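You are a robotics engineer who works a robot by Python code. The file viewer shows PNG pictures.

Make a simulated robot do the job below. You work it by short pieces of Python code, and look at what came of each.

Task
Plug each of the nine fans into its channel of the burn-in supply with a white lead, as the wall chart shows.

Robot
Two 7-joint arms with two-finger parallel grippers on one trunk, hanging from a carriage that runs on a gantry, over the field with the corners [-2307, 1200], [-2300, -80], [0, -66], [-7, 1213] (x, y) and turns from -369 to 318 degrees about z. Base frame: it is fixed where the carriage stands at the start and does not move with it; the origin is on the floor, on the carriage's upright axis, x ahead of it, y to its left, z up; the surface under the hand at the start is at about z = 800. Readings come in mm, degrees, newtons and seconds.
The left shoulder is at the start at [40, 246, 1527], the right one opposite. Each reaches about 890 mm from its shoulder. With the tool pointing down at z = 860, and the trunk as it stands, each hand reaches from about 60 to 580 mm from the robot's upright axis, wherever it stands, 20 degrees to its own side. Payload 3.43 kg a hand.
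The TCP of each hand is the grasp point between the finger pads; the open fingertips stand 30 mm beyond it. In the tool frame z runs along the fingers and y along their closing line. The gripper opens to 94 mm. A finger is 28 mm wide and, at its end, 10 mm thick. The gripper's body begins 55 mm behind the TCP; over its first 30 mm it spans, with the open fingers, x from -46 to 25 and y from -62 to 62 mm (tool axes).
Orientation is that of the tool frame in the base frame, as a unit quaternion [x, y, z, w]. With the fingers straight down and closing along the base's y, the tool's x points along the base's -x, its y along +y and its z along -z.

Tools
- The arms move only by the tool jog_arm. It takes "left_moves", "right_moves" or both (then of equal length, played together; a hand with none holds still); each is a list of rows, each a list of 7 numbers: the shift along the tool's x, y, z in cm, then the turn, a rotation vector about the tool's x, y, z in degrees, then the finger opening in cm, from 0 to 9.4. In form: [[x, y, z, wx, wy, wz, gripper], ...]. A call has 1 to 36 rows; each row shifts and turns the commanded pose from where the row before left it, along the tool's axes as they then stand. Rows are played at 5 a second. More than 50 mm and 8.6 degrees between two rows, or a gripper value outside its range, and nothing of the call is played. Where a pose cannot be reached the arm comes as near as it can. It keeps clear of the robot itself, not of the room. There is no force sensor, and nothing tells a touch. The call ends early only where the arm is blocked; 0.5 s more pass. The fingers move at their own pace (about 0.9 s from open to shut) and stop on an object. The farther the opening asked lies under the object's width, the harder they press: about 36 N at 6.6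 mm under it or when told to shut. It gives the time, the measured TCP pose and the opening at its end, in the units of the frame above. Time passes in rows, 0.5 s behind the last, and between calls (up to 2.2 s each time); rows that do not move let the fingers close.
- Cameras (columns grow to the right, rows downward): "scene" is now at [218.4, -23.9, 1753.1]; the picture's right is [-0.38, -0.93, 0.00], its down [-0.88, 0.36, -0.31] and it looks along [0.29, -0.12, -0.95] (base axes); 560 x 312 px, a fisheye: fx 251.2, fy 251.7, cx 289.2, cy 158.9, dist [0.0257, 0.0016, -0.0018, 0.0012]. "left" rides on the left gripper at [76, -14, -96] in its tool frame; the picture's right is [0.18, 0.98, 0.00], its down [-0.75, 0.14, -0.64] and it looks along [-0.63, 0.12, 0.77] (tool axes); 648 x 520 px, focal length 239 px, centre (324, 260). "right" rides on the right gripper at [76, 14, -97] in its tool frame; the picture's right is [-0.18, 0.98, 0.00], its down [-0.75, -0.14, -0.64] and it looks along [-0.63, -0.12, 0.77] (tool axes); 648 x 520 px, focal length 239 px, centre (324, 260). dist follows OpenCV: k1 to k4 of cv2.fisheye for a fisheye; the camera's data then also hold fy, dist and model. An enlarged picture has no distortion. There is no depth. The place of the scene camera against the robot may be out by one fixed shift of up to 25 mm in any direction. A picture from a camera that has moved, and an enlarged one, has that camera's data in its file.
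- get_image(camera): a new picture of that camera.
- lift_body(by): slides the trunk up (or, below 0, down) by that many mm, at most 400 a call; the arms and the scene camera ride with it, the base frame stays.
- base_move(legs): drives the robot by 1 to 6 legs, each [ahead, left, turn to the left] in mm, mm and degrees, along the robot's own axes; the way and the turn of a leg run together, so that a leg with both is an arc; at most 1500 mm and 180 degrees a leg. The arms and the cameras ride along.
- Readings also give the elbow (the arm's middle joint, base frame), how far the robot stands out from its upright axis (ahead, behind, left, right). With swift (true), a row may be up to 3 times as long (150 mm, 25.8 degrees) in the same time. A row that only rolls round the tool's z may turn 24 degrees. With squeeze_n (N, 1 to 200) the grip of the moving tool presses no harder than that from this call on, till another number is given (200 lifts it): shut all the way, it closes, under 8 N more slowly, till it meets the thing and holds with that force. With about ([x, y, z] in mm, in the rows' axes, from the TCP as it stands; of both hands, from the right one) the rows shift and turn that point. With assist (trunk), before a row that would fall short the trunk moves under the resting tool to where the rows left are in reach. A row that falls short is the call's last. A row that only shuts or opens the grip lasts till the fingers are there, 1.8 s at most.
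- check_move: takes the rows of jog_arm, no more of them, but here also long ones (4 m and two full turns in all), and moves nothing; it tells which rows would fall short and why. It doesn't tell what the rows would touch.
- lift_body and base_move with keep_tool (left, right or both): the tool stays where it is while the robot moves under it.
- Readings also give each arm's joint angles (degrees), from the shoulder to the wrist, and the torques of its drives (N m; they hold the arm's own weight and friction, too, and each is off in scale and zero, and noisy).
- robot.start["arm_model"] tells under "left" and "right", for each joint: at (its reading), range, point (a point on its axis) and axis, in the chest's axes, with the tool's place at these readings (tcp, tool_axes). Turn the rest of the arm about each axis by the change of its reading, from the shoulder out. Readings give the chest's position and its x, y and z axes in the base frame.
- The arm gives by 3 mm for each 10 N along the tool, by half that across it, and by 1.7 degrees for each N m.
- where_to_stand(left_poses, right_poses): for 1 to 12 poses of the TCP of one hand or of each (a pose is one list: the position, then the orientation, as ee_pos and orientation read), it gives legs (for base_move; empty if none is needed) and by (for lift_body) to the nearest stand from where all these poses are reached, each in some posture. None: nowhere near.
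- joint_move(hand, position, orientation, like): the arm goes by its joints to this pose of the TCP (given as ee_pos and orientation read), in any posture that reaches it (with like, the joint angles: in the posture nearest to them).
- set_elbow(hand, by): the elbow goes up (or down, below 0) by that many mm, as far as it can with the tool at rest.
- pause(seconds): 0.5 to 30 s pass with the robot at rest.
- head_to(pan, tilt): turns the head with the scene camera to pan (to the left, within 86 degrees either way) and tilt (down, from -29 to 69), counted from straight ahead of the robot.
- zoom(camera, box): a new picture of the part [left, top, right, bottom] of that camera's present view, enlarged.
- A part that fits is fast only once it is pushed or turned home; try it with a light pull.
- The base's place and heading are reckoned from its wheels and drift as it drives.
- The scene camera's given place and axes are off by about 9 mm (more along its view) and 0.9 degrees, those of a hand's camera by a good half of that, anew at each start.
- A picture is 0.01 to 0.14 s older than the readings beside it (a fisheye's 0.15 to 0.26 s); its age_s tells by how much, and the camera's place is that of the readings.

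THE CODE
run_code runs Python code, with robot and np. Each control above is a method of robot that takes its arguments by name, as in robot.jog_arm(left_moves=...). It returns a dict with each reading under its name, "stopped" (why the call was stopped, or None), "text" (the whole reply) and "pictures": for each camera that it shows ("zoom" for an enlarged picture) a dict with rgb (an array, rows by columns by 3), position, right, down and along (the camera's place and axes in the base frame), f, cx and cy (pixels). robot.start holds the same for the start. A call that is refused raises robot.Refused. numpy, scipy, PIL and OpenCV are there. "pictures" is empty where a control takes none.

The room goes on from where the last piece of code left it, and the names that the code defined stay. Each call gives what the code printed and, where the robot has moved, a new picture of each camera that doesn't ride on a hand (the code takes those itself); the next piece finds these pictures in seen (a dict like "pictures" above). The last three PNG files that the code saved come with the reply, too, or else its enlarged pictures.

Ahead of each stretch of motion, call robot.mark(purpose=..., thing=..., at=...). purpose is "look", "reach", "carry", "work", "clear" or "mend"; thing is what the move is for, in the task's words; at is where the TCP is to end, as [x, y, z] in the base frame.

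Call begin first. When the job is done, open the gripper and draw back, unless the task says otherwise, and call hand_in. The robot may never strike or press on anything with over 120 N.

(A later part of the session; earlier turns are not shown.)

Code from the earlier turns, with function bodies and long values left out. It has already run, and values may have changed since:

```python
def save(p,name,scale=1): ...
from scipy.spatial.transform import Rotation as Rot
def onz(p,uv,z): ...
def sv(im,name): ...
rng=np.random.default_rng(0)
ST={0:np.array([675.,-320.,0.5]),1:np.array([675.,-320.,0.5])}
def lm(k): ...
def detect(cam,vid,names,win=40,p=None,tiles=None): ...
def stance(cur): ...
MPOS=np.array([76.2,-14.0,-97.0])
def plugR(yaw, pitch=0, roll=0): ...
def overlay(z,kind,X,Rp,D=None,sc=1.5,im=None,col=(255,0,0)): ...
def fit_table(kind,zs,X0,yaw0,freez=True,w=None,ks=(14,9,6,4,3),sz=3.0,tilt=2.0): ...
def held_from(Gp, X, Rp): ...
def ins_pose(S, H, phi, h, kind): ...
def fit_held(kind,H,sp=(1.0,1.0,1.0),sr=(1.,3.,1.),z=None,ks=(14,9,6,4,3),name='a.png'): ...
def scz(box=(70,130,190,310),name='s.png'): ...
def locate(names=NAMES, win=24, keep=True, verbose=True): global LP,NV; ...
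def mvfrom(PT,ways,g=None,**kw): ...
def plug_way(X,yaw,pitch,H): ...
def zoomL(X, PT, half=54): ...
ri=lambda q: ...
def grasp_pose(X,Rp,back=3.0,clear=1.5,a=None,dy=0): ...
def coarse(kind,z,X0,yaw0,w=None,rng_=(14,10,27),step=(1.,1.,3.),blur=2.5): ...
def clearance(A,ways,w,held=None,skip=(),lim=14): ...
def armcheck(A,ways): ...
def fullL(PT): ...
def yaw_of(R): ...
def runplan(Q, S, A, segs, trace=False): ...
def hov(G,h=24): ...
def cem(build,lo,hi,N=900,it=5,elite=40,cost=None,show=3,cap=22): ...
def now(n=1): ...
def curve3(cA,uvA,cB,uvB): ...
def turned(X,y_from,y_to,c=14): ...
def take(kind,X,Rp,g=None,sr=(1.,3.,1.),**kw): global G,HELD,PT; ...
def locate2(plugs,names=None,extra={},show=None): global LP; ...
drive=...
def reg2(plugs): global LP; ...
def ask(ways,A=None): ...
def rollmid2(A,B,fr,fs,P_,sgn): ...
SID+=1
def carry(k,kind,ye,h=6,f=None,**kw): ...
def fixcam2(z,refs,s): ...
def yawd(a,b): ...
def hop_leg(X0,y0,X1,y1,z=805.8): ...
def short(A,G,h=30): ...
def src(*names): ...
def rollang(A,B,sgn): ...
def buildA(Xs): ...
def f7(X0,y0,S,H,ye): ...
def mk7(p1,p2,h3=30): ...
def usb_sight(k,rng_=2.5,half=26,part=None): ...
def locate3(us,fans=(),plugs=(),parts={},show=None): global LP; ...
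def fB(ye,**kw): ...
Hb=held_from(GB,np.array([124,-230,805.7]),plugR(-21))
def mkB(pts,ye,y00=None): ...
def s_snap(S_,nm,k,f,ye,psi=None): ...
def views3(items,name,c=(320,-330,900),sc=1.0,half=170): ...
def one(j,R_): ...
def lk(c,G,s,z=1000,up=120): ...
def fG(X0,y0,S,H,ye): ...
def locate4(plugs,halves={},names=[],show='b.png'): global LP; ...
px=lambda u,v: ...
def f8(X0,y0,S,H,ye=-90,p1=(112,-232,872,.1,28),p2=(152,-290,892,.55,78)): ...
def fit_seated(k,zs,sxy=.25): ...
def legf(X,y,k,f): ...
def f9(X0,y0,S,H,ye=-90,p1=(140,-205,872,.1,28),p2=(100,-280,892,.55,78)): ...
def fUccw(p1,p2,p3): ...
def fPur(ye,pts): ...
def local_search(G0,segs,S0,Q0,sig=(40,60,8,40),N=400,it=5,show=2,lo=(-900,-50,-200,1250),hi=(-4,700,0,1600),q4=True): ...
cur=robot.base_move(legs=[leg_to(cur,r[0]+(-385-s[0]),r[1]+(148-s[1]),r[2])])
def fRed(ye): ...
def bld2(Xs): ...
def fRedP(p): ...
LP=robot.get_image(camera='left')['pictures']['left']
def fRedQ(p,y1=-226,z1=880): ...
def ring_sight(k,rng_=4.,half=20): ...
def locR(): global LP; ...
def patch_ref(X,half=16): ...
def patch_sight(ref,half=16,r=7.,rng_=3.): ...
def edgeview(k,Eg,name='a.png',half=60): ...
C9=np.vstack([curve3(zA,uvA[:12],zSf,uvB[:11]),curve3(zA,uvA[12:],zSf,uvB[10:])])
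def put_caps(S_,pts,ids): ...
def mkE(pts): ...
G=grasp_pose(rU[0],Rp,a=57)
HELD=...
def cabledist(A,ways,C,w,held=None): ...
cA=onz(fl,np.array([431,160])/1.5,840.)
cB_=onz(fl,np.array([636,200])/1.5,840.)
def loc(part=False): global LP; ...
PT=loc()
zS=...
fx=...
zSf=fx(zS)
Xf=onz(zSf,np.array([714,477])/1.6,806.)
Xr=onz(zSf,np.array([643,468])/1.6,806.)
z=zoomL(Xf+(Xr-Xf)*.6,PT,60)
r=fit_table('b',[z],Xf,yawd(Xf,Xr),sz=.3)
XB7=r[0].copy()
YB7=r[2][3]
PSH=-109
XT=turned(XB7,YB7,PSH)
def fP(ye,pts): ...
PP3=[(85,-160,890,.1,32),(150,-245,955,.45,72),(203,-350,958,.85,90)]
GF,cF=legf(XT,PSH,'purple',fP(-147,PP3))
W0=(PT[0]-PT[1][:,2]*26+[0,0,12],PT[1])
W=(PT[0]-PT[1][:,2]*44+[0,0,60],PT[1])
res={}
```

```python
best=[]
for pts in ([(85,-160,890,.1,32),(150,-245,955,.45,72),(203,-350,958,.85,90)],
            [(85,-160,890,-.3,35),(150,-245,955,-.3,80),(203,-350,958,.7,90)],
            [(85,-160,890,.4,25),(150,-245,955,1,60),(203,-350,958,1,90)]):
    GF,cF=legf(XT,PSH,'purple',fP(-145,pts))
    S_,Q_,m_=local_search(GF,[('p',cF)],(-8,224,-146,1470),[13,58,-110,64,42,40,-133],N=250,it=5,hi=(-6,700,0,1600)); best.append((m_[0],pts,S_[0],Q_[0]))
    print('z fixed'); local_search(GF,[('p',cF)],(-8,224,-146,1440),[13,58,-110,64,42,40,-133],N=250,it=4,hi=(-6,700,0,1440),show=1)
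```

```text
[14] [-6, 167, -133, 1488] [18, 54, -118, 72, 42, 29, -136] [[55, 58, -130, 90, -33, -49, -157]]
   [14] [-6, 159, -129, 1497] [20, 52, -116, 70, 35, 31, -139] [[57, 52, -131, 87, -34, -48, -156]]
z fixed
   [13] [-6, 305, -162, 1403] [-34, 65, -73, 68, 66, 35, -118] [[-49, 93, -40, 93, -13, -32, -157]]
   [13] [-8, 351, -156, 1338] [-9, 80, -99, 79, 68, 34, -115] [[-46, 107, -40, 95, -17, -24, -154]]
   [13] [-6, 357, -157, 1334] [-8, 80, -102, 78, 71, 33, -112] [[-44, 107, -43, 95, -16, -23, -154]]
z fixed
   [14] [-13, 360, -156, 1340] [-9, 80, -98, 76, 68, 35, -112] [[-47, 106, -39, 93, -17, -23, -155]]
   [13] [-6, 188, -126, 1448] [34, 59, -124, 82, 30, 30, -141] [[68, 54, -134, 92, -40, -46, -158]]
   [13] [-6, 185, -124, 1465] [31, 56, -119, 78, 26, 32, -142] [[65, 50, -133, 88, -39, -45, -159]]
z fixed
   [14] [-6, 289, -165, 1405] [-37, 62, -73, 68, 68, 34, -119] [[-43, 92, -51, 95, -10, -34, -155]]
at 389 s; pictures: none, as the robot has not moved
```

```python
PP4=[(85,-160,890,.4,25),(150,-245,955,1,60),(203,-350,958,1,90)]
GF,cF=legf(XT,PSH,'purple',fP(-145,PP4))
z0=stance(cur)[3]; C_=np.array([[-10,185,-126,z0],[-10,160,-126,z0],[-10,210,-130,z0],[-10,185,-133,z0],[-30,160,-122,z0],[-10,230,-138,z0]])
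out=[]
for i in range(60):
    pm=(rng.uniform(-.6,.8),rng.uniform(0,.6),rng.uniform(50,140),rng.uniform(-250,-130),rng.uniform(965,1000))
    M=rollmid2(W,hov(GF),pm[0],pm[1],np.array(pm[2:]),0); M2=rollmid2(W,hov(GF),.85,.9,np.array([98,-150,922.]),0)
    Q,S=now(len(C_)); m,Q,tr=runplan(Q,S,PT,[('p',[W0,W,M]),('b',C_),('p',[M2,hov(GF),GF]),('p',cF)],True)
    mm=np.array([t[0] for t in tr]); sc=m+.15*np.minimum(mm,22).mean(0); j=sc.argmax(); out.append((sc[j],pm,j,mm[:,j],[ri(t[1][j]) for t in tr]))
out.sort(key=lambda o:-o[0])
for o in out[:6]: print(np.round(o[1],2),ri(C_[o[2]]),ri(o[3]),o[4])
```

```text
[   0.48    0.43   50.48 -171.37  980.54] [-10, 185, -126, 1437] [8, 14, 14, 9] [[76, 72, -110, 103, -65, -2, -163], [68, 67, -110, 128, -56, -21, -101], [32, 62, -120, 85, 26, 30, -144], [63, 59, -125, 94, -42, -49, -163]]
[   0.13    0.44   59.75 -210.55  980.25] [-10, 185, -133, 1437] [8, 17, 14, 10] [[76, 67, -107, 94, -66, 1, -157], [66, 79, -109, 127, -52, -18, -99], [28, 63, -125, 84, 40, 27, -139], [59, 67, -124, 98, -38, -51, -162]]
[   0.44    0.31   67.51 -248.01  984.98] [-10, 185, -133, 1437] [8, 15, 14, 10] [[79, 61, -110, 91, -69, -7, -161], [72, 72, -109, 121, -66, -16, -100], [29, 62, -127, 84, 41, 27, -138], [61, 66, -126, 98, -38, -50, -161]]
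[   0.57    0.28   52.91 -213.95  977.74] [-10, 185, -133, 1437] [8, 15, 13, 10] [[78, 63, -112, 100, -69, -13, -158], [71, 66, -111, 124, -68, -20, -94], [29, 62, -126, 84, 40, 27, -138], [60, 67, -125, 98, -38, -50, -162]]
[  -0.05    0.38   83.22 -213.35  966.06] [-10, 185, -126, 1437] [7, 19, 18, 8] [[75, 67, -108, 92, -65, -4, -154], [67, 69, -107, 121, -60, -18, -94], [31, 62, -118, 85, 25, 30, -145], [62, 60, -123, 94, -42, -50, -164]]
[   0.36    0.35   95.43 -146.91  982.46] [-10, 210, -130, 1437] [8, 12, 12, 9] [[77, 78, -112, 105, -65, -10, -163], [70, 74, -115, 132, -59, -24, -96], [33, 62, -125, 82, 34, 30, -138], [65, 62, -129, 93, -39, -46, -163]]
at 389 s; pictures: none, as the robot has not moved
```

```python
M=rollmid2(W,hov(GF),.13,.42,np.array([65,-205,980.]),0)
print(clearance(PT,[W0,W,M],24),armcheck(PT,[W0,W,M]),ask([W0,W,M])[:200])
for k_,v in cabledist(W,[M],C9[2:],24).items(): print(k_,min(v))
if mvfrom(PT,[W0,W],dmax=26):
    PT=locate2(['black','red'],names=['purple'],show='b.png'); save(LP,'l0.png',1.5); zW=zoomL(np.array([190,-350,870.]),PT,130); save(zW,'a.png',1.5)
```

```text
{('finger', 'strip'): (13.7, 0.0), ('finger', 'u9'): (4.0, 0.0)} margin 6 step 3 end [76, 68, -108, 96, -66, -1, -156] every row is in reach
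finger 56
body 115
cam 136
wrist 183
t 390.4 stop None read [63.6, -317.4, 974.4] grip 24.0 q [78, 41, -116, 80, -76, -28, -136] chest 1440.3
black score 3.66; used ['purple', 'black'] view corr [-1.98  1.13  0.    0.04  0.06  0.05] max res 0.2
at 390 s; pictures: scene, b.png, l0.png, a.png
```

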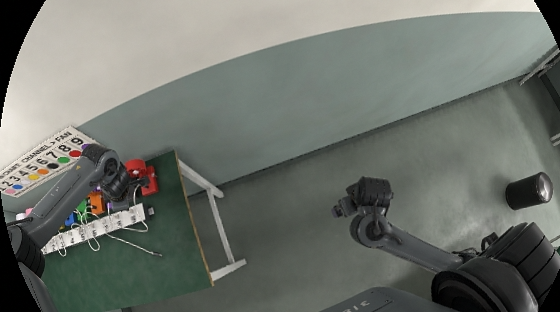

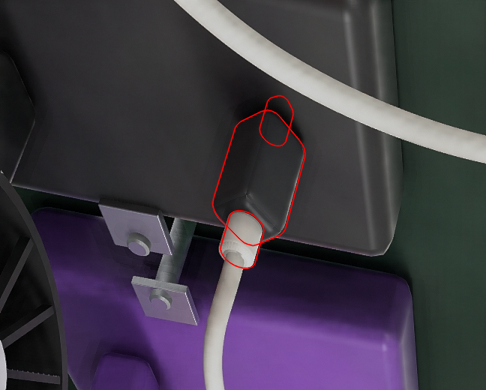

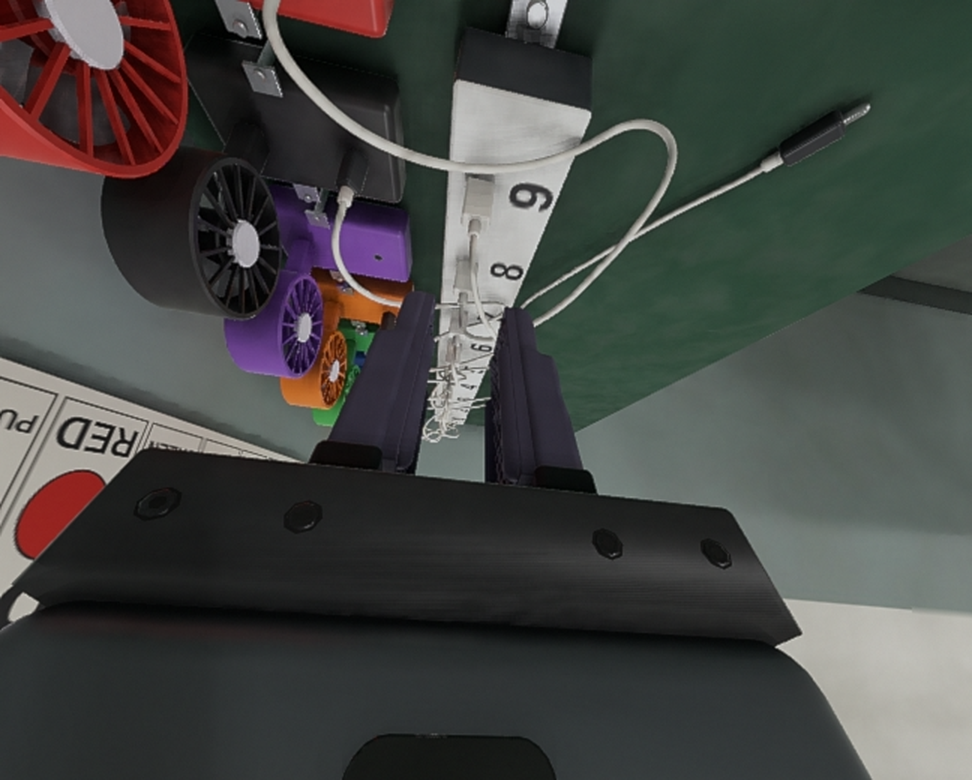

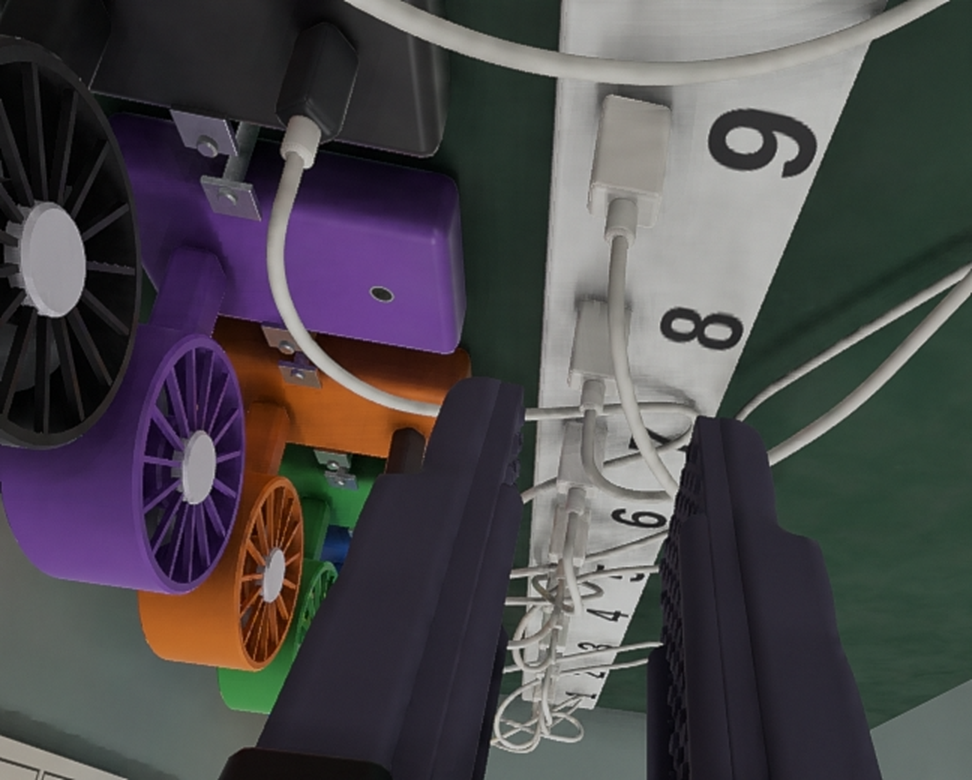

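```python
robot.mark(purpose='reach',thing='round plug of the lead in channel 9',at=GF[0].round(1).tolist())
if mvfrom(PT,[M],g=2.4):
    PT=locate2(['black','u9','u8'],names=['purple'],show='b.png'); save(LP,'l0.png',1.5); zM=fullL(PT); zM2=zoomL(np.array([170,-310,870.]),PT,130); save(zM2,'a.png',1.5)
    Q,S=now(3); C_=np.array([[-10,185,-131,S[0,3]],[-10,185,-126,S[0,3]],[-10,160,-129,S[0,3]]]); M2=rollmid2(W,hov(GF),.85,.9,np.array([98,-150,922.]),0)
    m,Q,tr=runplan(Q,S,PT,[('b',C_),('p',[M2,hov(GF),GF]),('p',cF)],True); print([ri(t[0]) for t in tr],[ri(t[1][0]) for t in tr]); print(cur['robot x, y, heading'],stance(cur))
```

```text
t 391.9 stop None read [62.2, -204.3, 979.9] grip 24.0 q [76, 68, -109, 96, -66, -1, -156] chest 1440.3
black score 3.53; u9 score 2.77; u8 score 2.59; used ['purple', 'black', 'u9', 'u8'] view corr [0.53 0.37 0.39 0.06 0.   0.13] max res 1.0
[[18, 19, 16], [14, 16, 12], [10, 9, 7]] [[68, 75, -110, 126, -54, -19, -97], [29, 62, -124, 84, 36, 28, -140], [61, 64, -126, 96, -39, -50, -162]]
[-384.7, 147.9, -88.0] (-385.3, 146.6, np.float64(-88.08015787795794), 1440.3)
at 392 s; pictures: scene, b.png, l0.png, a.png
```

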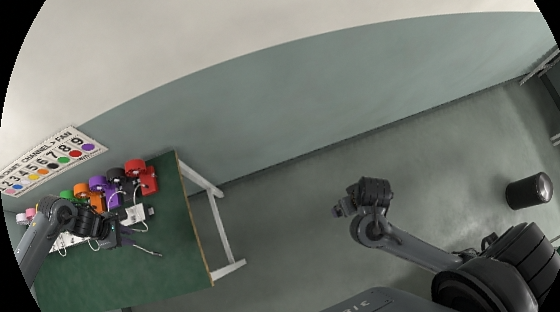

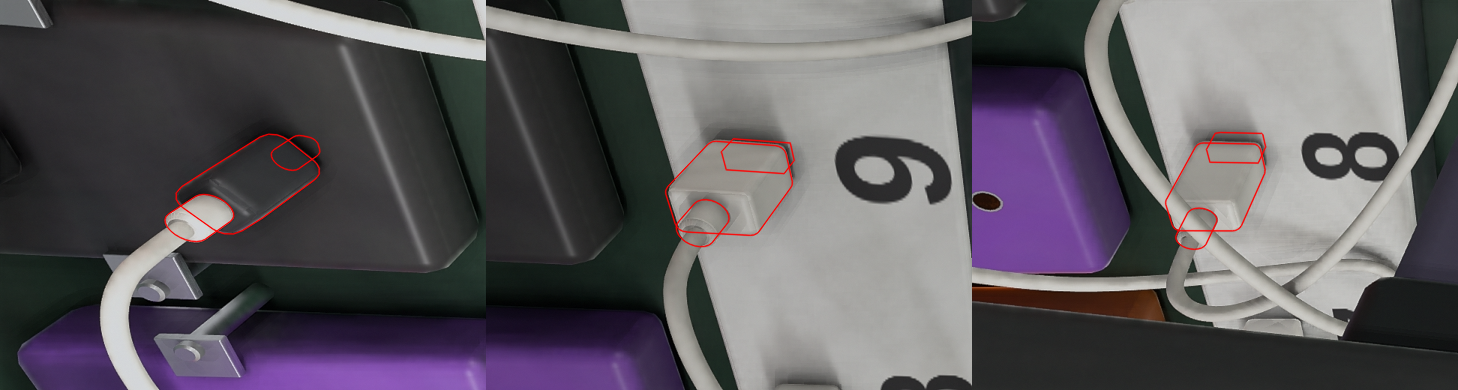

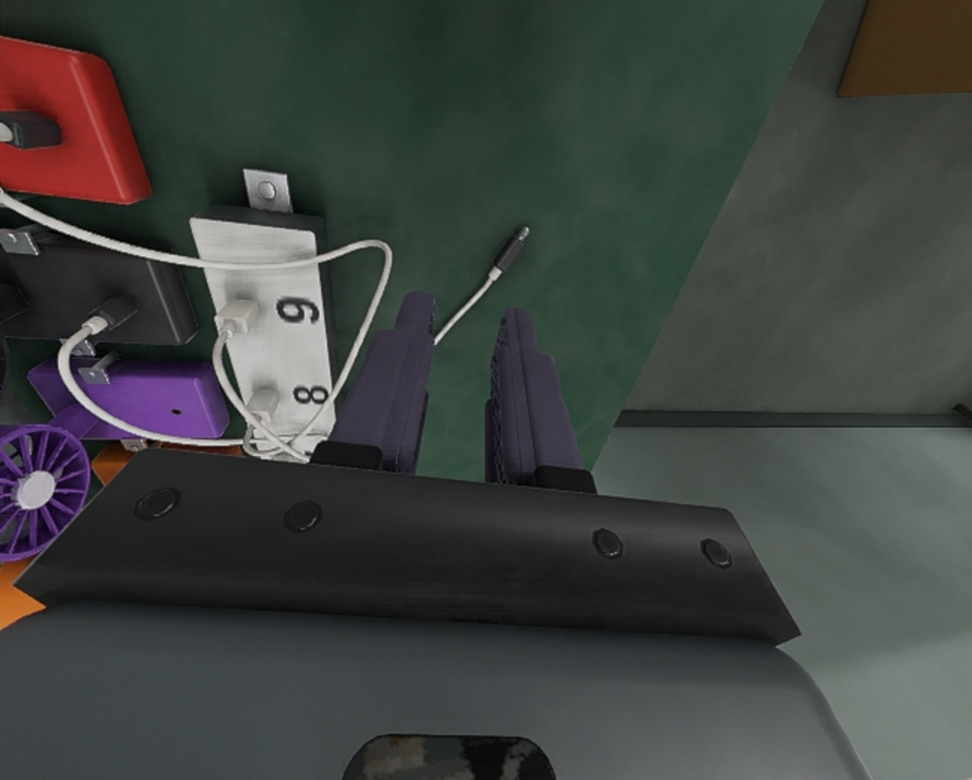

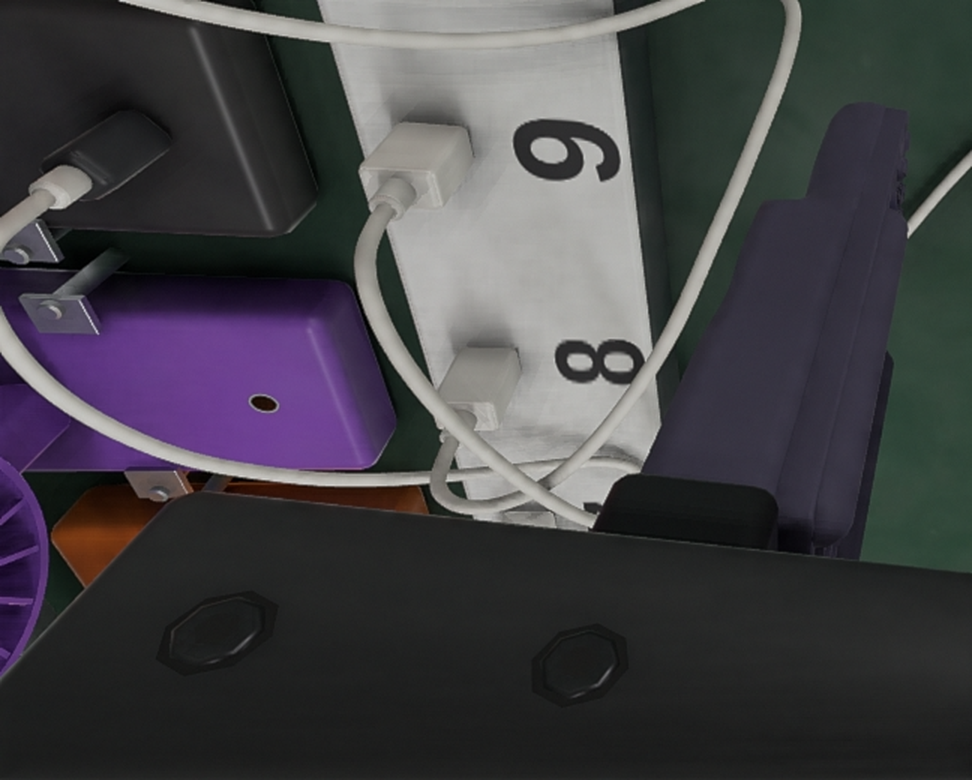

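```python
Pbefore=PT
drive(-10,195,-131)
print(cur['text'][:300])
ST[SID+1]=ST[SID].copy(); SID+=1
LP=robot.get_image(camera='left')['pictures']['left']; save(LP,'l0.png',1.5)
g=detect('left','r',['purple'],win=50,p=LP); print(g['purple'][2] if g else None)
```

```text
t 400.1 None tcp [58.6, -205.7, 980.0] q [67, 75, -109, 125, -55, -18, -98] st [ -14.3  194.3 -131.2 1442. ] right [-335.1, 184.6, 944.2] elbow [317.9, -285.9, 1385.5]
time: 400.1
left_ee_pos: [58.6, -205.7, 980.0]
left_orientation: [0.005, 0.996, 0.08, -0.031]
left_grip_width: 24.0
left_joint angles: [67.4, 75.2, -109.2, 124.7, -54.7, -17.5, -97.9]
left_joint torques: [9.43, 3.83, 9.19, 1.69, -0.14, 0.29, -0.1]
left_elbow: [317.9, -285.9, 1385.5]
right_ee_pos: [-
[0.2  0.02 0.  ]
at 400 s; pictures: scene, l0.png
```

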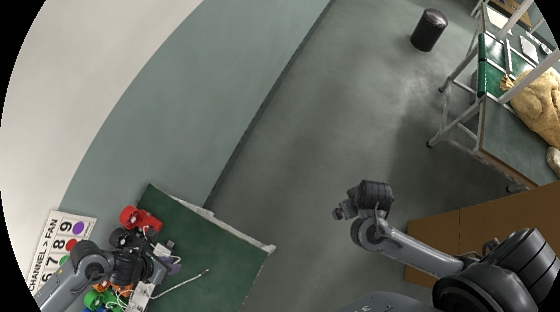

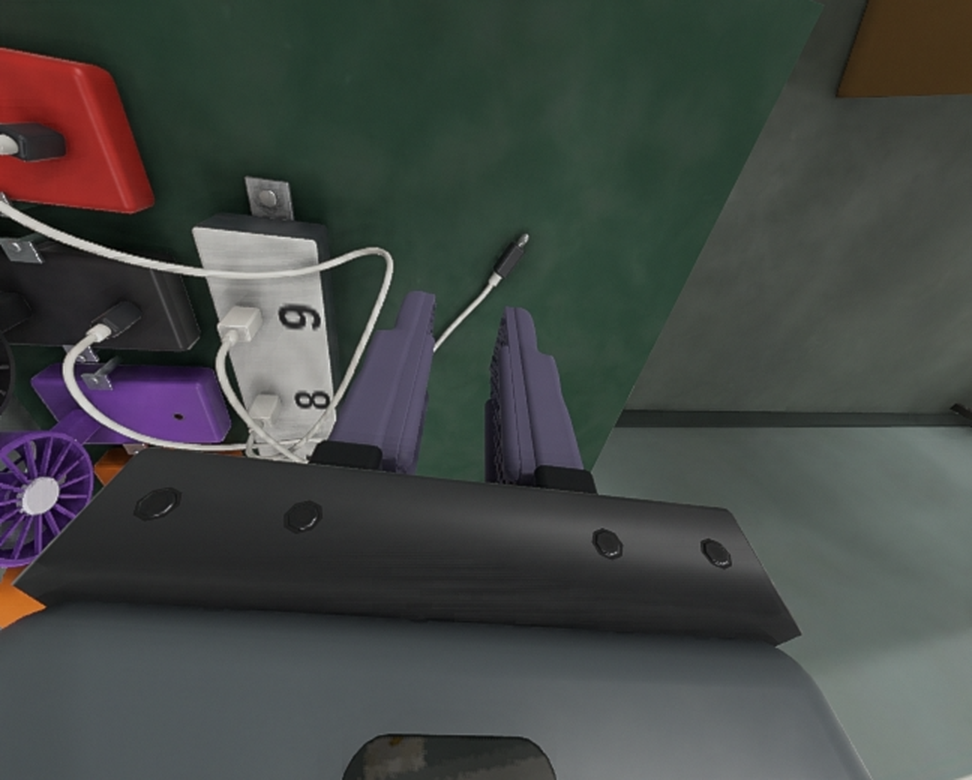

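```python
old=ST[SID].copy(); reg2(['black','u9','u8']); print(old,lm('purple'))
PT=locate2(['black','u9','u8'],names=['purple'])
z=zoomL(XB7-plugR(YB7)[:,0]*10,PT,30); Xc,yc=coarse('b',z,XB7,YB7,rng_=(6,6,9)); r=fit_table('b',[z],Xc,yc,sz=.3); sv(overlay(z,'b',r[0],r[1]),'a.png')
XB7=r[0].copy(); YB7=r[2][3]; XT=turned(XB7,YB7,PSH); GF,cF=legf(XT,PSH,'purple',fP(-145,PP4))
out=[]
for i in range(60):
    pm=(rng.uniform(.3,1.2),rng.uniform(.4,1.05),rng.uniform(70,110),rng.uniform(-165,-120),rng.uniform(925,960))
    M2=rollmid2(PT,hov(GF),pm[0],pm[1],np.array(pm[2:]),0); ws=[M2,hov(GF,55),hov(GF)]
    Q,S=now(); m,Q,tr=runplan(Q,S,PT,[('p',ws+[GF]),('p',cF)],True); out.append((m[0]+.1*tr[0][0][0],pm,ws,[int(t[0][0]) for t in tr],[ri(t[1][0]) for t in tr]))
out.sort(key=lambda o:-o[0])
for o in out[:4]: print(np.round(o[1],2),o[3],o[4],{k:min(v) for k,v in cabledist(PT,o[2],C9[2:],24).items()})
```

```text
['purple'] [ 673.28 -316.23    0.36    0.  ] [0. 0. 0. 0.]
['purple', 'black', 'u9', 'u8'] [ 673.22 -317.17    0.24    0.43] [-1.   0.5  0.8  0.4 -0.5 -0.5  0.5 -0.8 -0.4  0.5]
[ 673.08 -316.25    0.36] [ 213.57 -392.02  826.  ]
black score 3.63; u9 score 3.32; u8 score 2.58; used ['purple', 'black', 'u9', 'u8'] view corr [ 0.19 -0.46  0.38  0.04  0.05  0.02] max res 0.8
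b plug [  59.05 -141.76  805.63 -117.45    0.69   -4.36] table 799.55 med 0.5 n 175
[   0.84    1.01  106.33 -158.53  953.79] [16, 9] [[31, 61, -126, 82, 38, 29, -138], [63, 64, -129, 95, -37, -48, -162]] {'finger': 48, 'body': 13, 'cam': 82, 'wrist': 37}
[   0.57    0.99  102.13 -154.74  948.08] [16, 9] [[30, 62, -126, 82, 38, 29, -138], [63, 64, -129, 95, -37, -48, -162]] {'finger': 48, 'body': 13, 'cam': 82, 'wrist': 37}
[   0.32    0.86  109.23 -149.33  958.46] [15, 9] [[31, 61, -126, 82, 38, 29, -138], [63, 64, -129, 95, -37, -48, -162]] {'finger': 48, 'body': 13, 'cam': 87, 'wrist': 39}
[   0.65    1.     99.59 -153.87  949.82] [16, 9] [[30, 62, -126, 82, 38, 29, -138], [63, 64, -129, 95, -37, -48, -162]] {'finger': 48, 'body': 13, 'cam': 87, 'wrist': 39}
at 400 s; pictures: a.png
```

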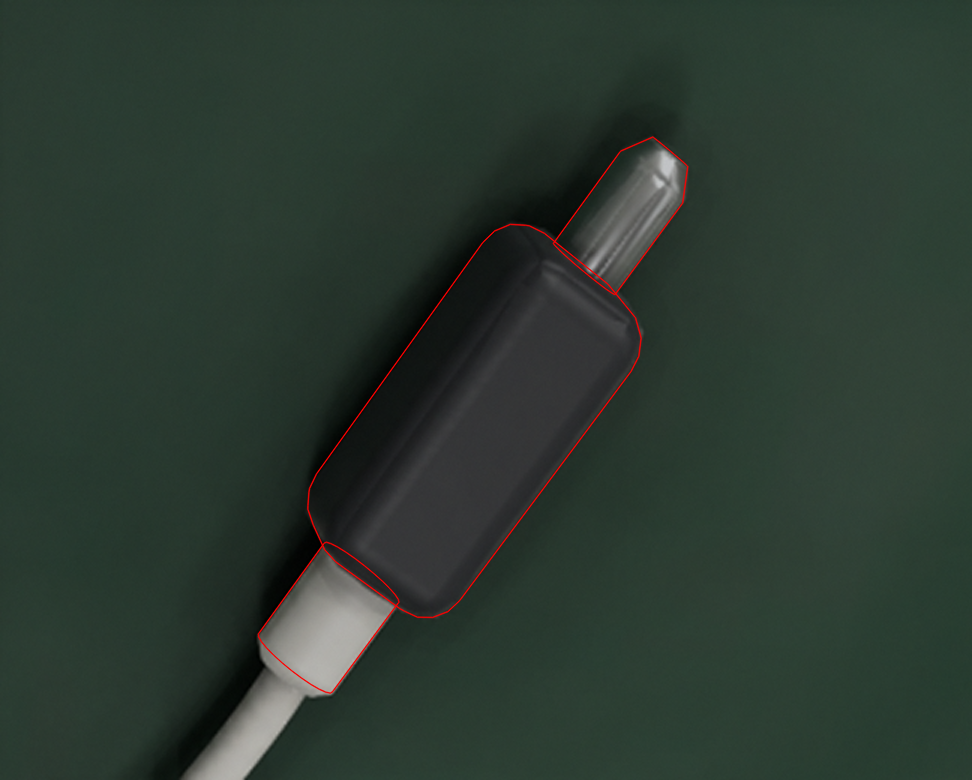

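```python
ws=out[1][2]; print(clearance(PT,ws,24),ask(ws+[GF]+cF)[:300])
if mvfrom(PT,ws):
    PT=locate([],keep=False); z=zoomL(XB7-plugR(YB7)[:,0]*10,PT,54); Xc,yc=coarse('b',z,XB7,YB7,w=24,rng_=(6,6,9))
    rB=fit_table('b',[z],Xc,yc,w=24,sz=.3); sv(overlay(z,'b',rB[0],rB[1]),'a.png'); save(LP,'l0.png',1.5); z=scz((100,215,230,312))
```

```text
{} every row is in reach
t 402.6 stop None read [91.2, -154.9, 853.5] grip 24.0 q [32, 66, -124, 89, 34, 29, -141] chest 1442.0
seen [] view corr [0. 0. 0. 0. 0. 0.] max res 0.0
b plug [  57.22 -142.52  806.25 -117.11   -0.03    0.43] table 800.18 med 0.06 n 139
at 403 s; pictures: scene, a.png, l0.png, s.png
```

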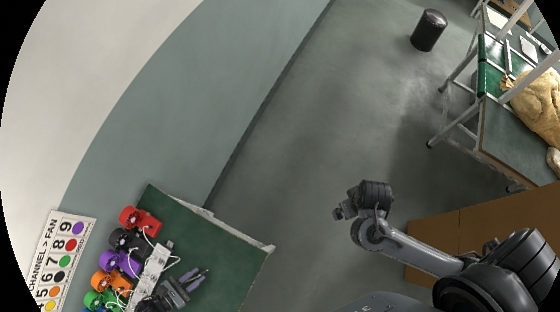

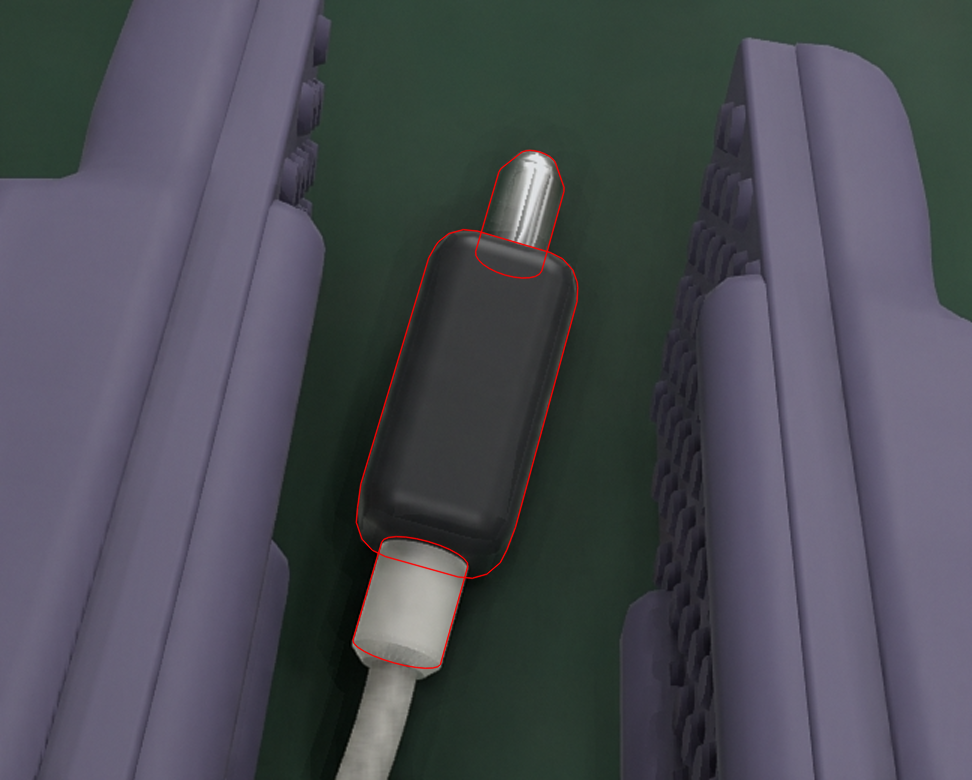

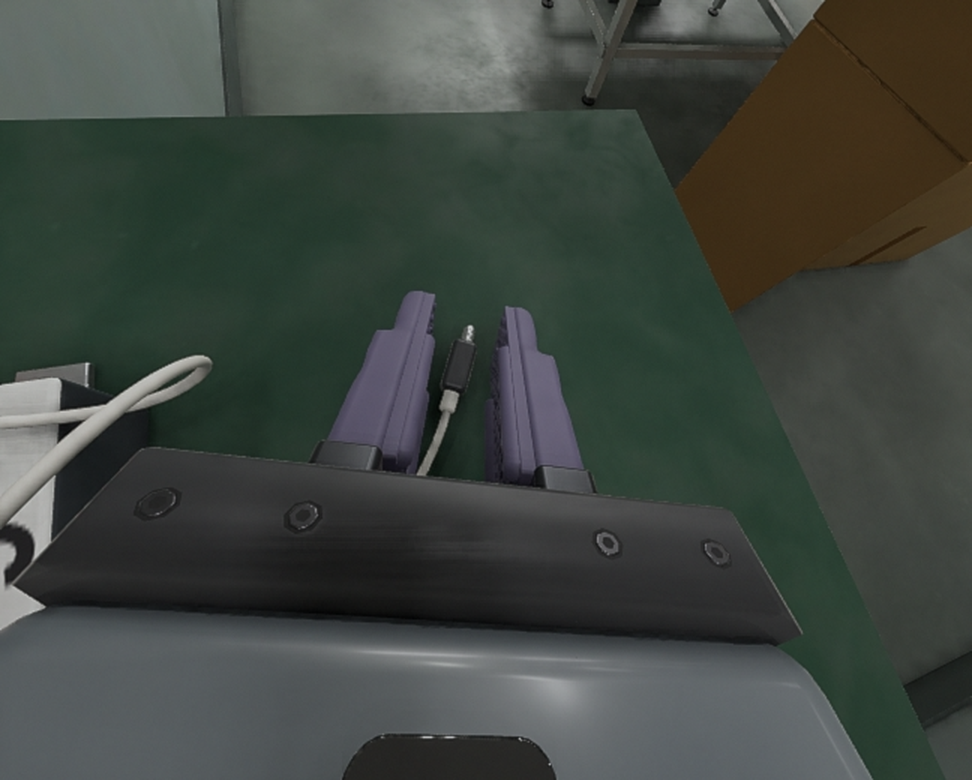

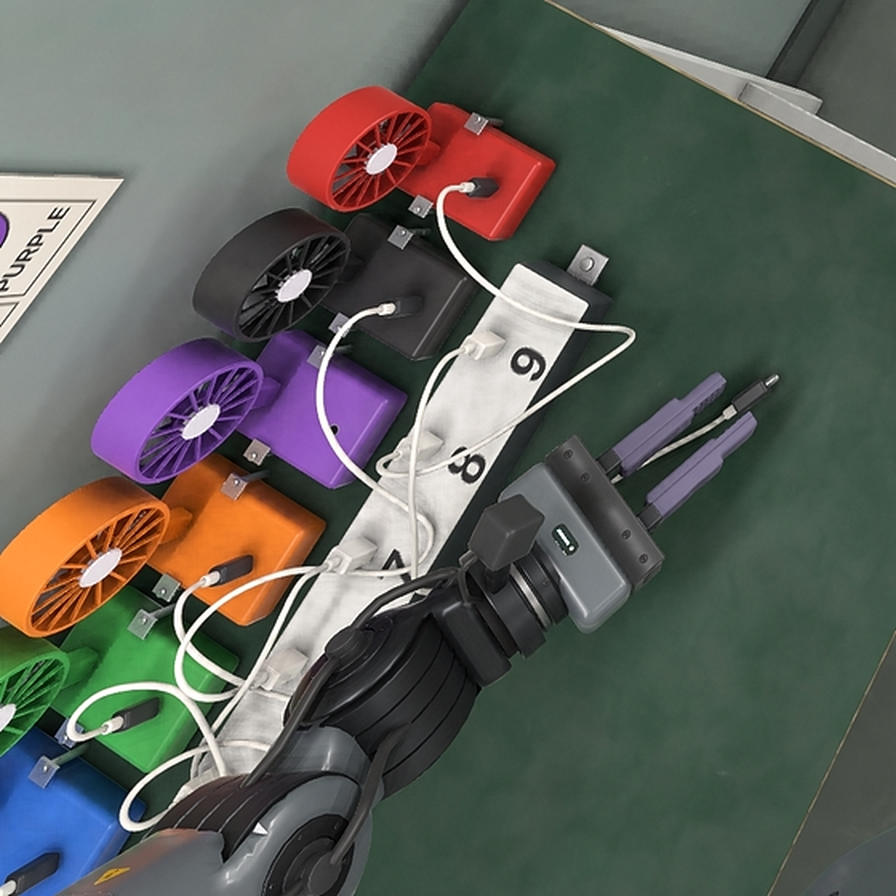

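```python
XT=turned(rB[0],rB[2][3],-110); take('b',XT,plugR(-110),sr=(1.,3.,3.))
PT=locate([],keep=False); print(PT[0]+PT[1]@HELD[0],yaw_of(PT[1]@HELD[1]))
zS=scz((105,225,175,295))
```

```text
t 403.7 stop None read [91.9, -156.2, 829.8] grip 24.0 q [30, 63, -123, 83, 34, 30, -140] chest 1442.0
t 404.4 grip 10.7 None
held shift(d,w,u) [ 1.02  0.57 -0.7 ] turn [ 0.3  14.99  1.71] sd [0.47 0.06 0.78 0.79 0.46 0.38] med 0.47 n 50 X [-0.3  -0.53 44.04] tilt 72.0
seen [] view corr [0. 0. 0. 0. 0. 0.] max res 0.0
[  56.91 -143.15  806.1 ] -108.51983026505977
at 404 s; pictures: scene, a.png, s.png
```

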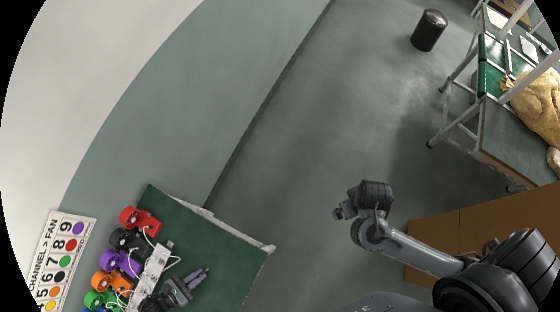

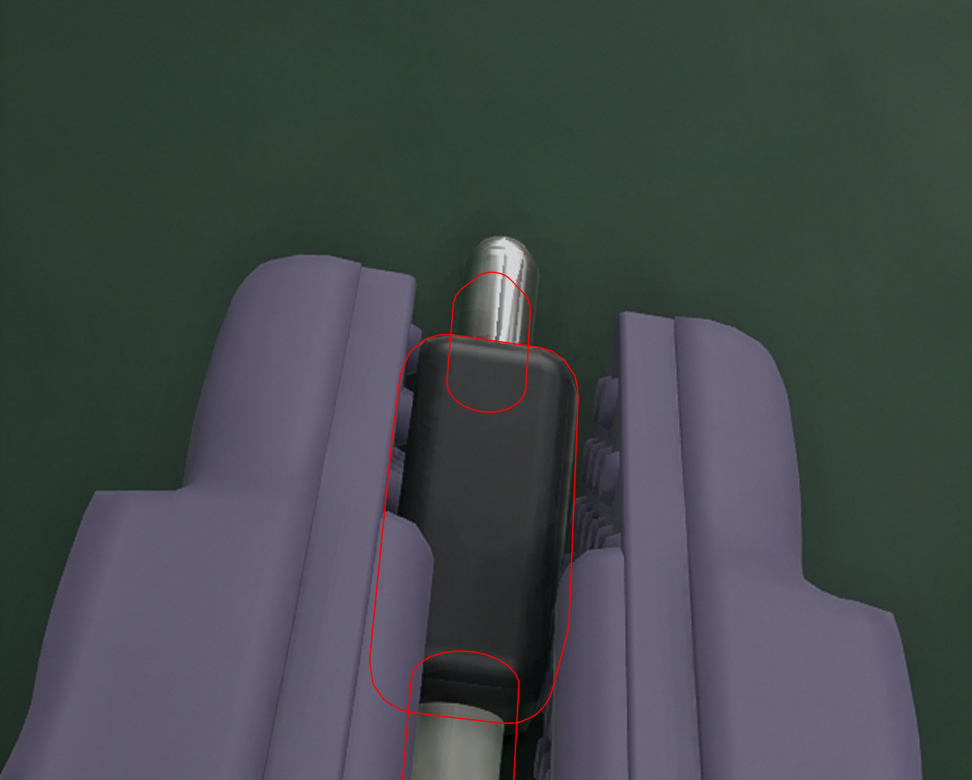

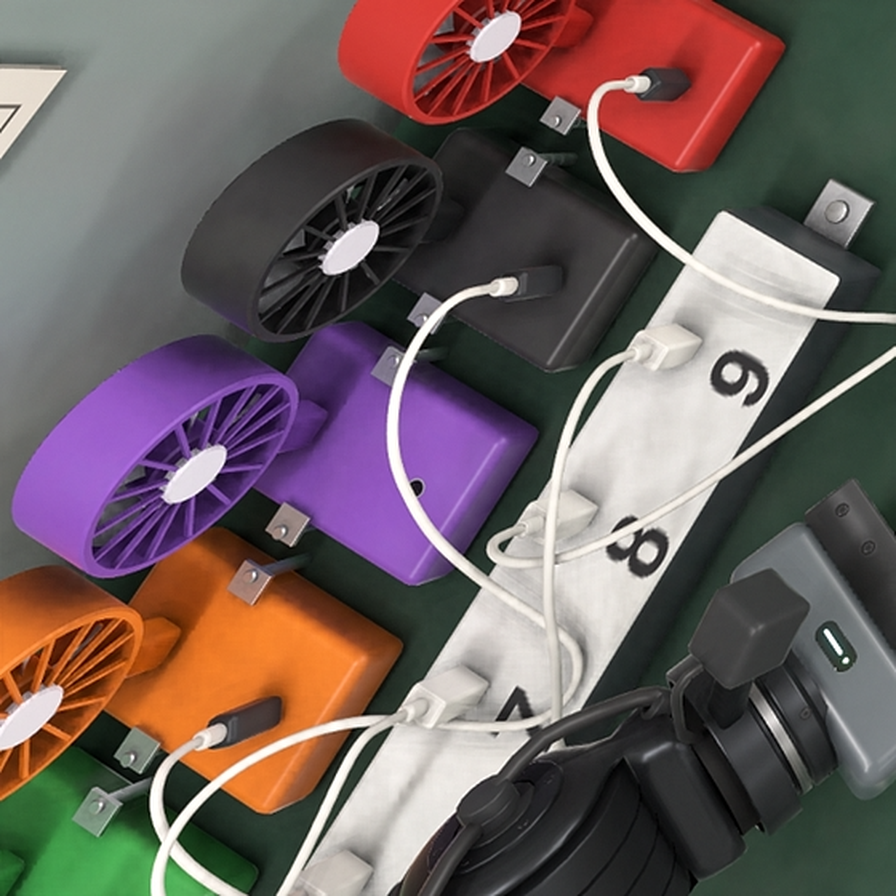

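```python
Hn=held_from(G,XT,plugR(-110))
for dd in (1.5,2.2):
    HELD=fit_held('b',(Hn[0]+Hn[1][:,0]*dd,Hn[1]),sp=(1,1,.7),sr=(1.,1.5,2.),ks=(6,4,3))
fx=fixcam2(zS,[((417,486),lm('purple')),((723,210),cA),((840,275),cB_),((640,351),lm('u9')+[0,0,31]),((505,287),lm('black')+[0,0,30]),((637,85),lm('red')+[0,0,30]),((413,712),lm('u7')+[0,0,31])],1.6); zSf=fx(zS)
uvA=np.array([(296,160),(281,215),(276,270),(288,320),(320,360),(370,393),(430,410),(535,413),(640,408)])/1.5
uvB=np.array([(495,289),(460,298),(425,330),(400,380),(391,430),(400,480),(425,527),(470,570),(520,605),(560,635),(577,670)])/1.6
C6=curve3(zW,uvA,zSf,uvB); print(np.round(C6,1),lm('purple'))
```

```text
held shift(d,w,u) [0.42 0.07 0.01] turn [-1.22 -0.31 -0.73] sd [0.32 0.06 0.53 1.15 0.52 0.41] med 0.53 n 58 X [ 0.79 -0.02 44.41] tilt 56.7
held shift(d,w,u) [-0.43  0.5   0.43] turn [-0.75 -1.3   0.68] sd [0.3  0.05 0.49 0.87 0.45 0.33] med 0.3 n 61 X [ 1.06 -0.46 44.06] tilt 55.7
fix [-8.5  3.3 -8.1  0.3 -0.5  0.2] [-0.6  1.8 -1.3 -1.5 -0.7 -1.1 -0.4  3.5 -0.  -0.2  2.4 -0.9  0.6 -1.5]
[[ 124.5 -393.3  860.     0.1]
 [ 208.6 -427.6  806.5    0.2]
 [ 161.4 -405.6  862.5    0.2]
 [ 136.1 -390.2  893.5    0.7]
 [ 117.8 -375.5  913.5    0.3]
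 [ 177.8 -379.7  884.     0.3]
 [ 192.8 -365.8  877.5    1.1]
 [ 208.9 -336.5  863.     0.5]
 [ 218.7 -302.6  848.5    1. ]] [ 213.57 -392.02  826.  ]
at 404 s; pictures: a.png
```

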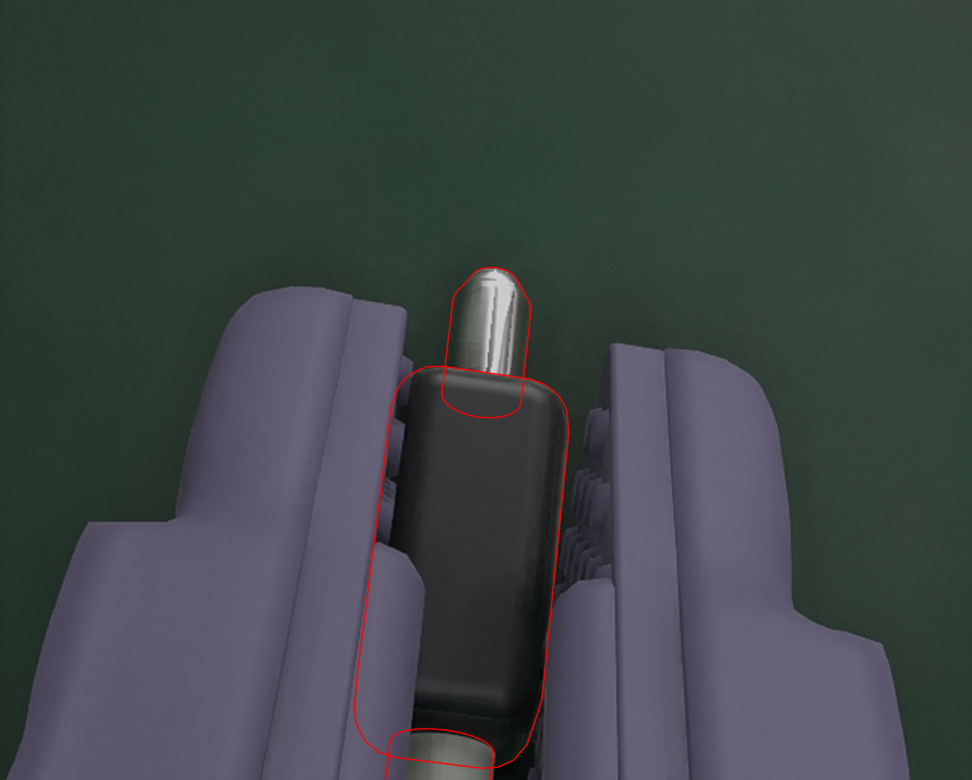

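```python
HELD=(np.array([.9,-.22,44.25]),Hn[1]@Rot.from_euler('xyz',[0,0,0],degrees=True).as_matrix()); HELD=fit_held('b',HELD,sp=(.5,.5,.4),sr=(.7,.7,1.),ks=(4,3),name=None)
X0=PT[0]+PT[1]@HELD[0]; y0=yaw_of(PT[1]@HELD[1]); out=[]; Q,S=now()
for i in range(150):
    pts=[(rng.uniform(60,100),rng.uniform(-165,-135),892,rng.uniform(-.3,.7),rng.uniform(20,45)),(rng.uniform(120,175),rng.uniform(-260,-225),952,rng.uniform(0,1.2),rng.uniform(55,88)),(203,-350,955,rng.uniform(.7,1.05),90)]
    c_=fP(-145,pts)(X0,y0,lm('purple'),HELD); m,Qe=runplan(Q,S,PT,[('p',c_+[(c_[-1][0]-[0,0,15],c_[-1][1])])]); out.append((m[0],pts,Qe[0]))
out.sort(key=lambda o:-o[0])
for m,p,Qe in out[:4]: print(round(m),np.round(p,2).tolist(),ri(Qe),{k:min(v) for k,v in cabledist(PT,fP(-145,p)(X0,y0,lm('purple'),HELD)[:5],C9[2:],11,HELD).items()})
print('worst',round(out[-1][0]))
```

```text
held shift(d,w,u) [-0.14  0.23  0.32] turn [-0.43 -0.94  0.62] sd [0.23 0.04 0.38 0.79 0.39 0.28] med 0.32 n 59 X [ 1.09 -0.45 43.96] tilt 56.1
11 [[65.41, -148.76, 892.0, 0.44, 44.65], [158.67, -249.27, 952.0, 0.02, 66.93], [203.0, -350.0, 955.0, 0.99, 90.0]] [64, 63, -130, 95, -38, -49, -161] {'finger': 54, 'body': 12, 'cam': 74, 'wrist': 31, 'plug': 37}
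11 [[86.18, -146.06, 892.0, 0.65, 37.43], [143.71, -259.66, 952.0, 0.92, 76.31], [203.0, -350.0, 955.0, 0.95, 90.0]] [64, 63, -131, 95, -38, -48, -160] {'finger': 54, 'body': 12, 'cam': 74, 'wrist': 31, 'plug': 39}
11 [[77.9, -141.63, 892.0, 0.62, 32.81], [172.43, -253.8, 952.0, 0.86, 74.32], [203.0, -350.0, 955.0, 0.87, 90.0]] [63, 63, -130, 95, -38, -49, -161] {'finger': 54, 'body': 12, 'cam': 74, 'wrist': 31, 'plug': 37}
10 [[62.59, -146.32, 892.0, 0.62, 42.51], [168.37, -234.72, 952.0, 0.3, 59.62], [203.0, -350.0, 955.0, 0.98, 90.0]] [63, 63, -129, 95, -38, -49, -162] {'finger': 54, 'body': 12, 'cam': 74, 'wrist': 31, 'plug': 38}
worst -6
at 404 s; pictures: 2245_zoom.png
```

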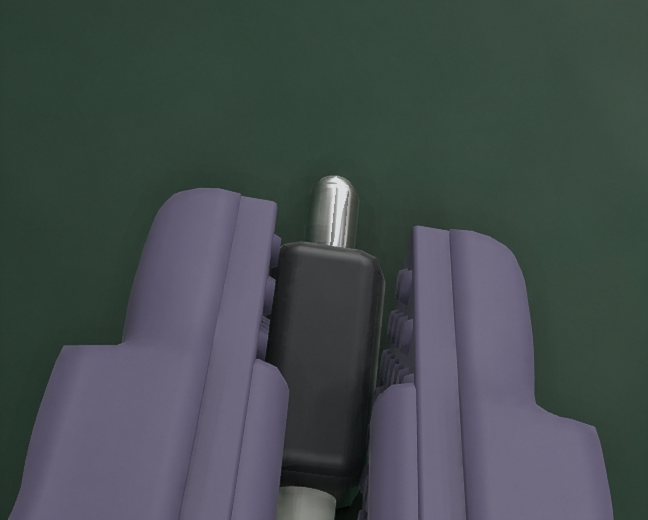

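```python
import inspect
pts=[(86,-146,892,.65,37),(144,-260,952,.92,76),(203,-350,955,.95,90)]
c=carry('purple','b',-145,f=fP(-145,pts))
for w in c: print(np.round(w[0],1))
```

```text
y0 -109.6 {('finger', 'bench'): (12.5, 0.0), ('plug', 'bench'): (11.9, 0.0), ('plug', 'fan'): (6.4, 0.98)}
margin 10 step 5 end [66, 65, -130, 98, -40, -49, -161]
every row is in reach
[  89.6 -151.7  859.5]
[  97.5 -156.3  933.2]
[ 135.6 -248.8  993.7]
[ 189.  -330.9  992.1]
[ 201.2 -374.5  957.4]
[ 200.2 -372.5  908.4]
[ 200.2 -372.5  878.4]
at 404 s; pictures: scene
```

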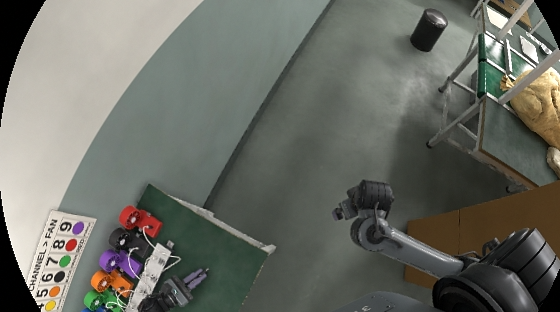

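```python
scz((100,215,230,312)); fullL()
```

```text
Traceback (most recent call last):
  File "code419", line 1, in <module>
    scz((100,215,230,312)); fullL()
                            ~~~~~^^
TypeError: fullL() missing 1 required positional argument: 'PT'
at 404 s; pictures: s.png
```

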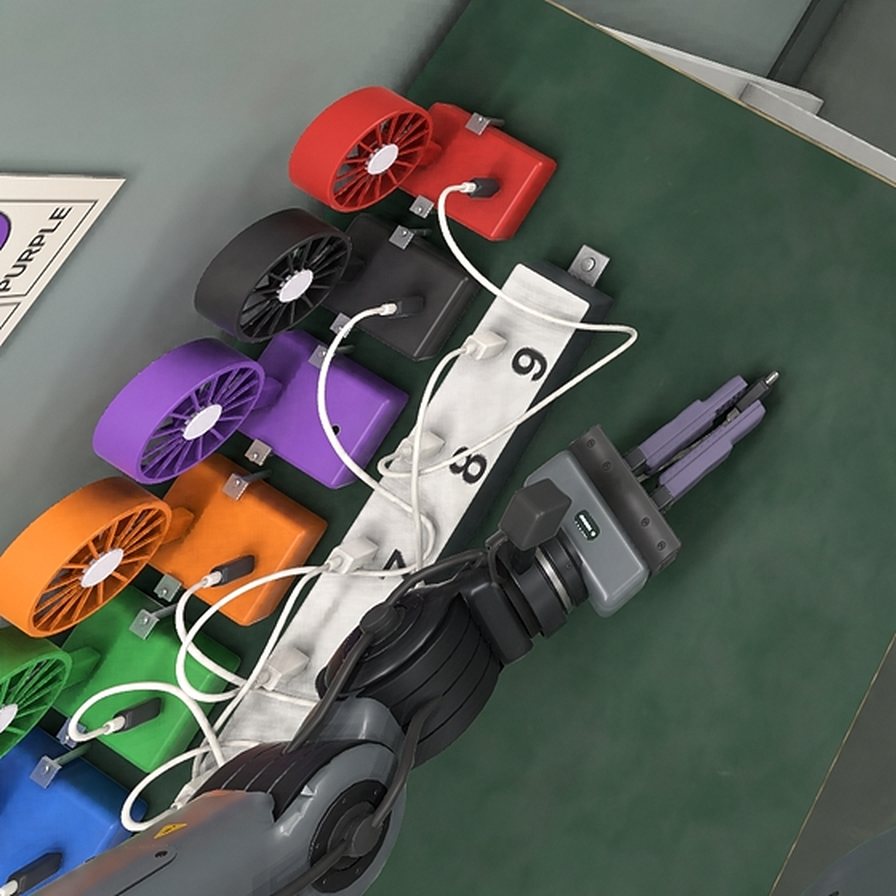

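```python
robot.mark(purpose='carry',thing="round plug of channel 9's lead to the purple fan",at=np.round(c[-1][0],1).tolist())
mvfrom(PT,c[:5])
print(cur['left_joint torques'])
LP=robot.get_image(camera='left')['pictures']['left']; save(LP,'l0.png',1.5)
z=scz((100,215,230,312))
```

```text
t 408.4 stop None read [201.4, -372.0, 958.8] grip 10.7 q [68, 78, -118, 111, -55, -53, -161] chest 1441.9
[10.02, 4.46, 8.63, 0.68, -0.58, -0.58, -0.08]
at 408 s; pictures: scene, l0.png, s.png
```

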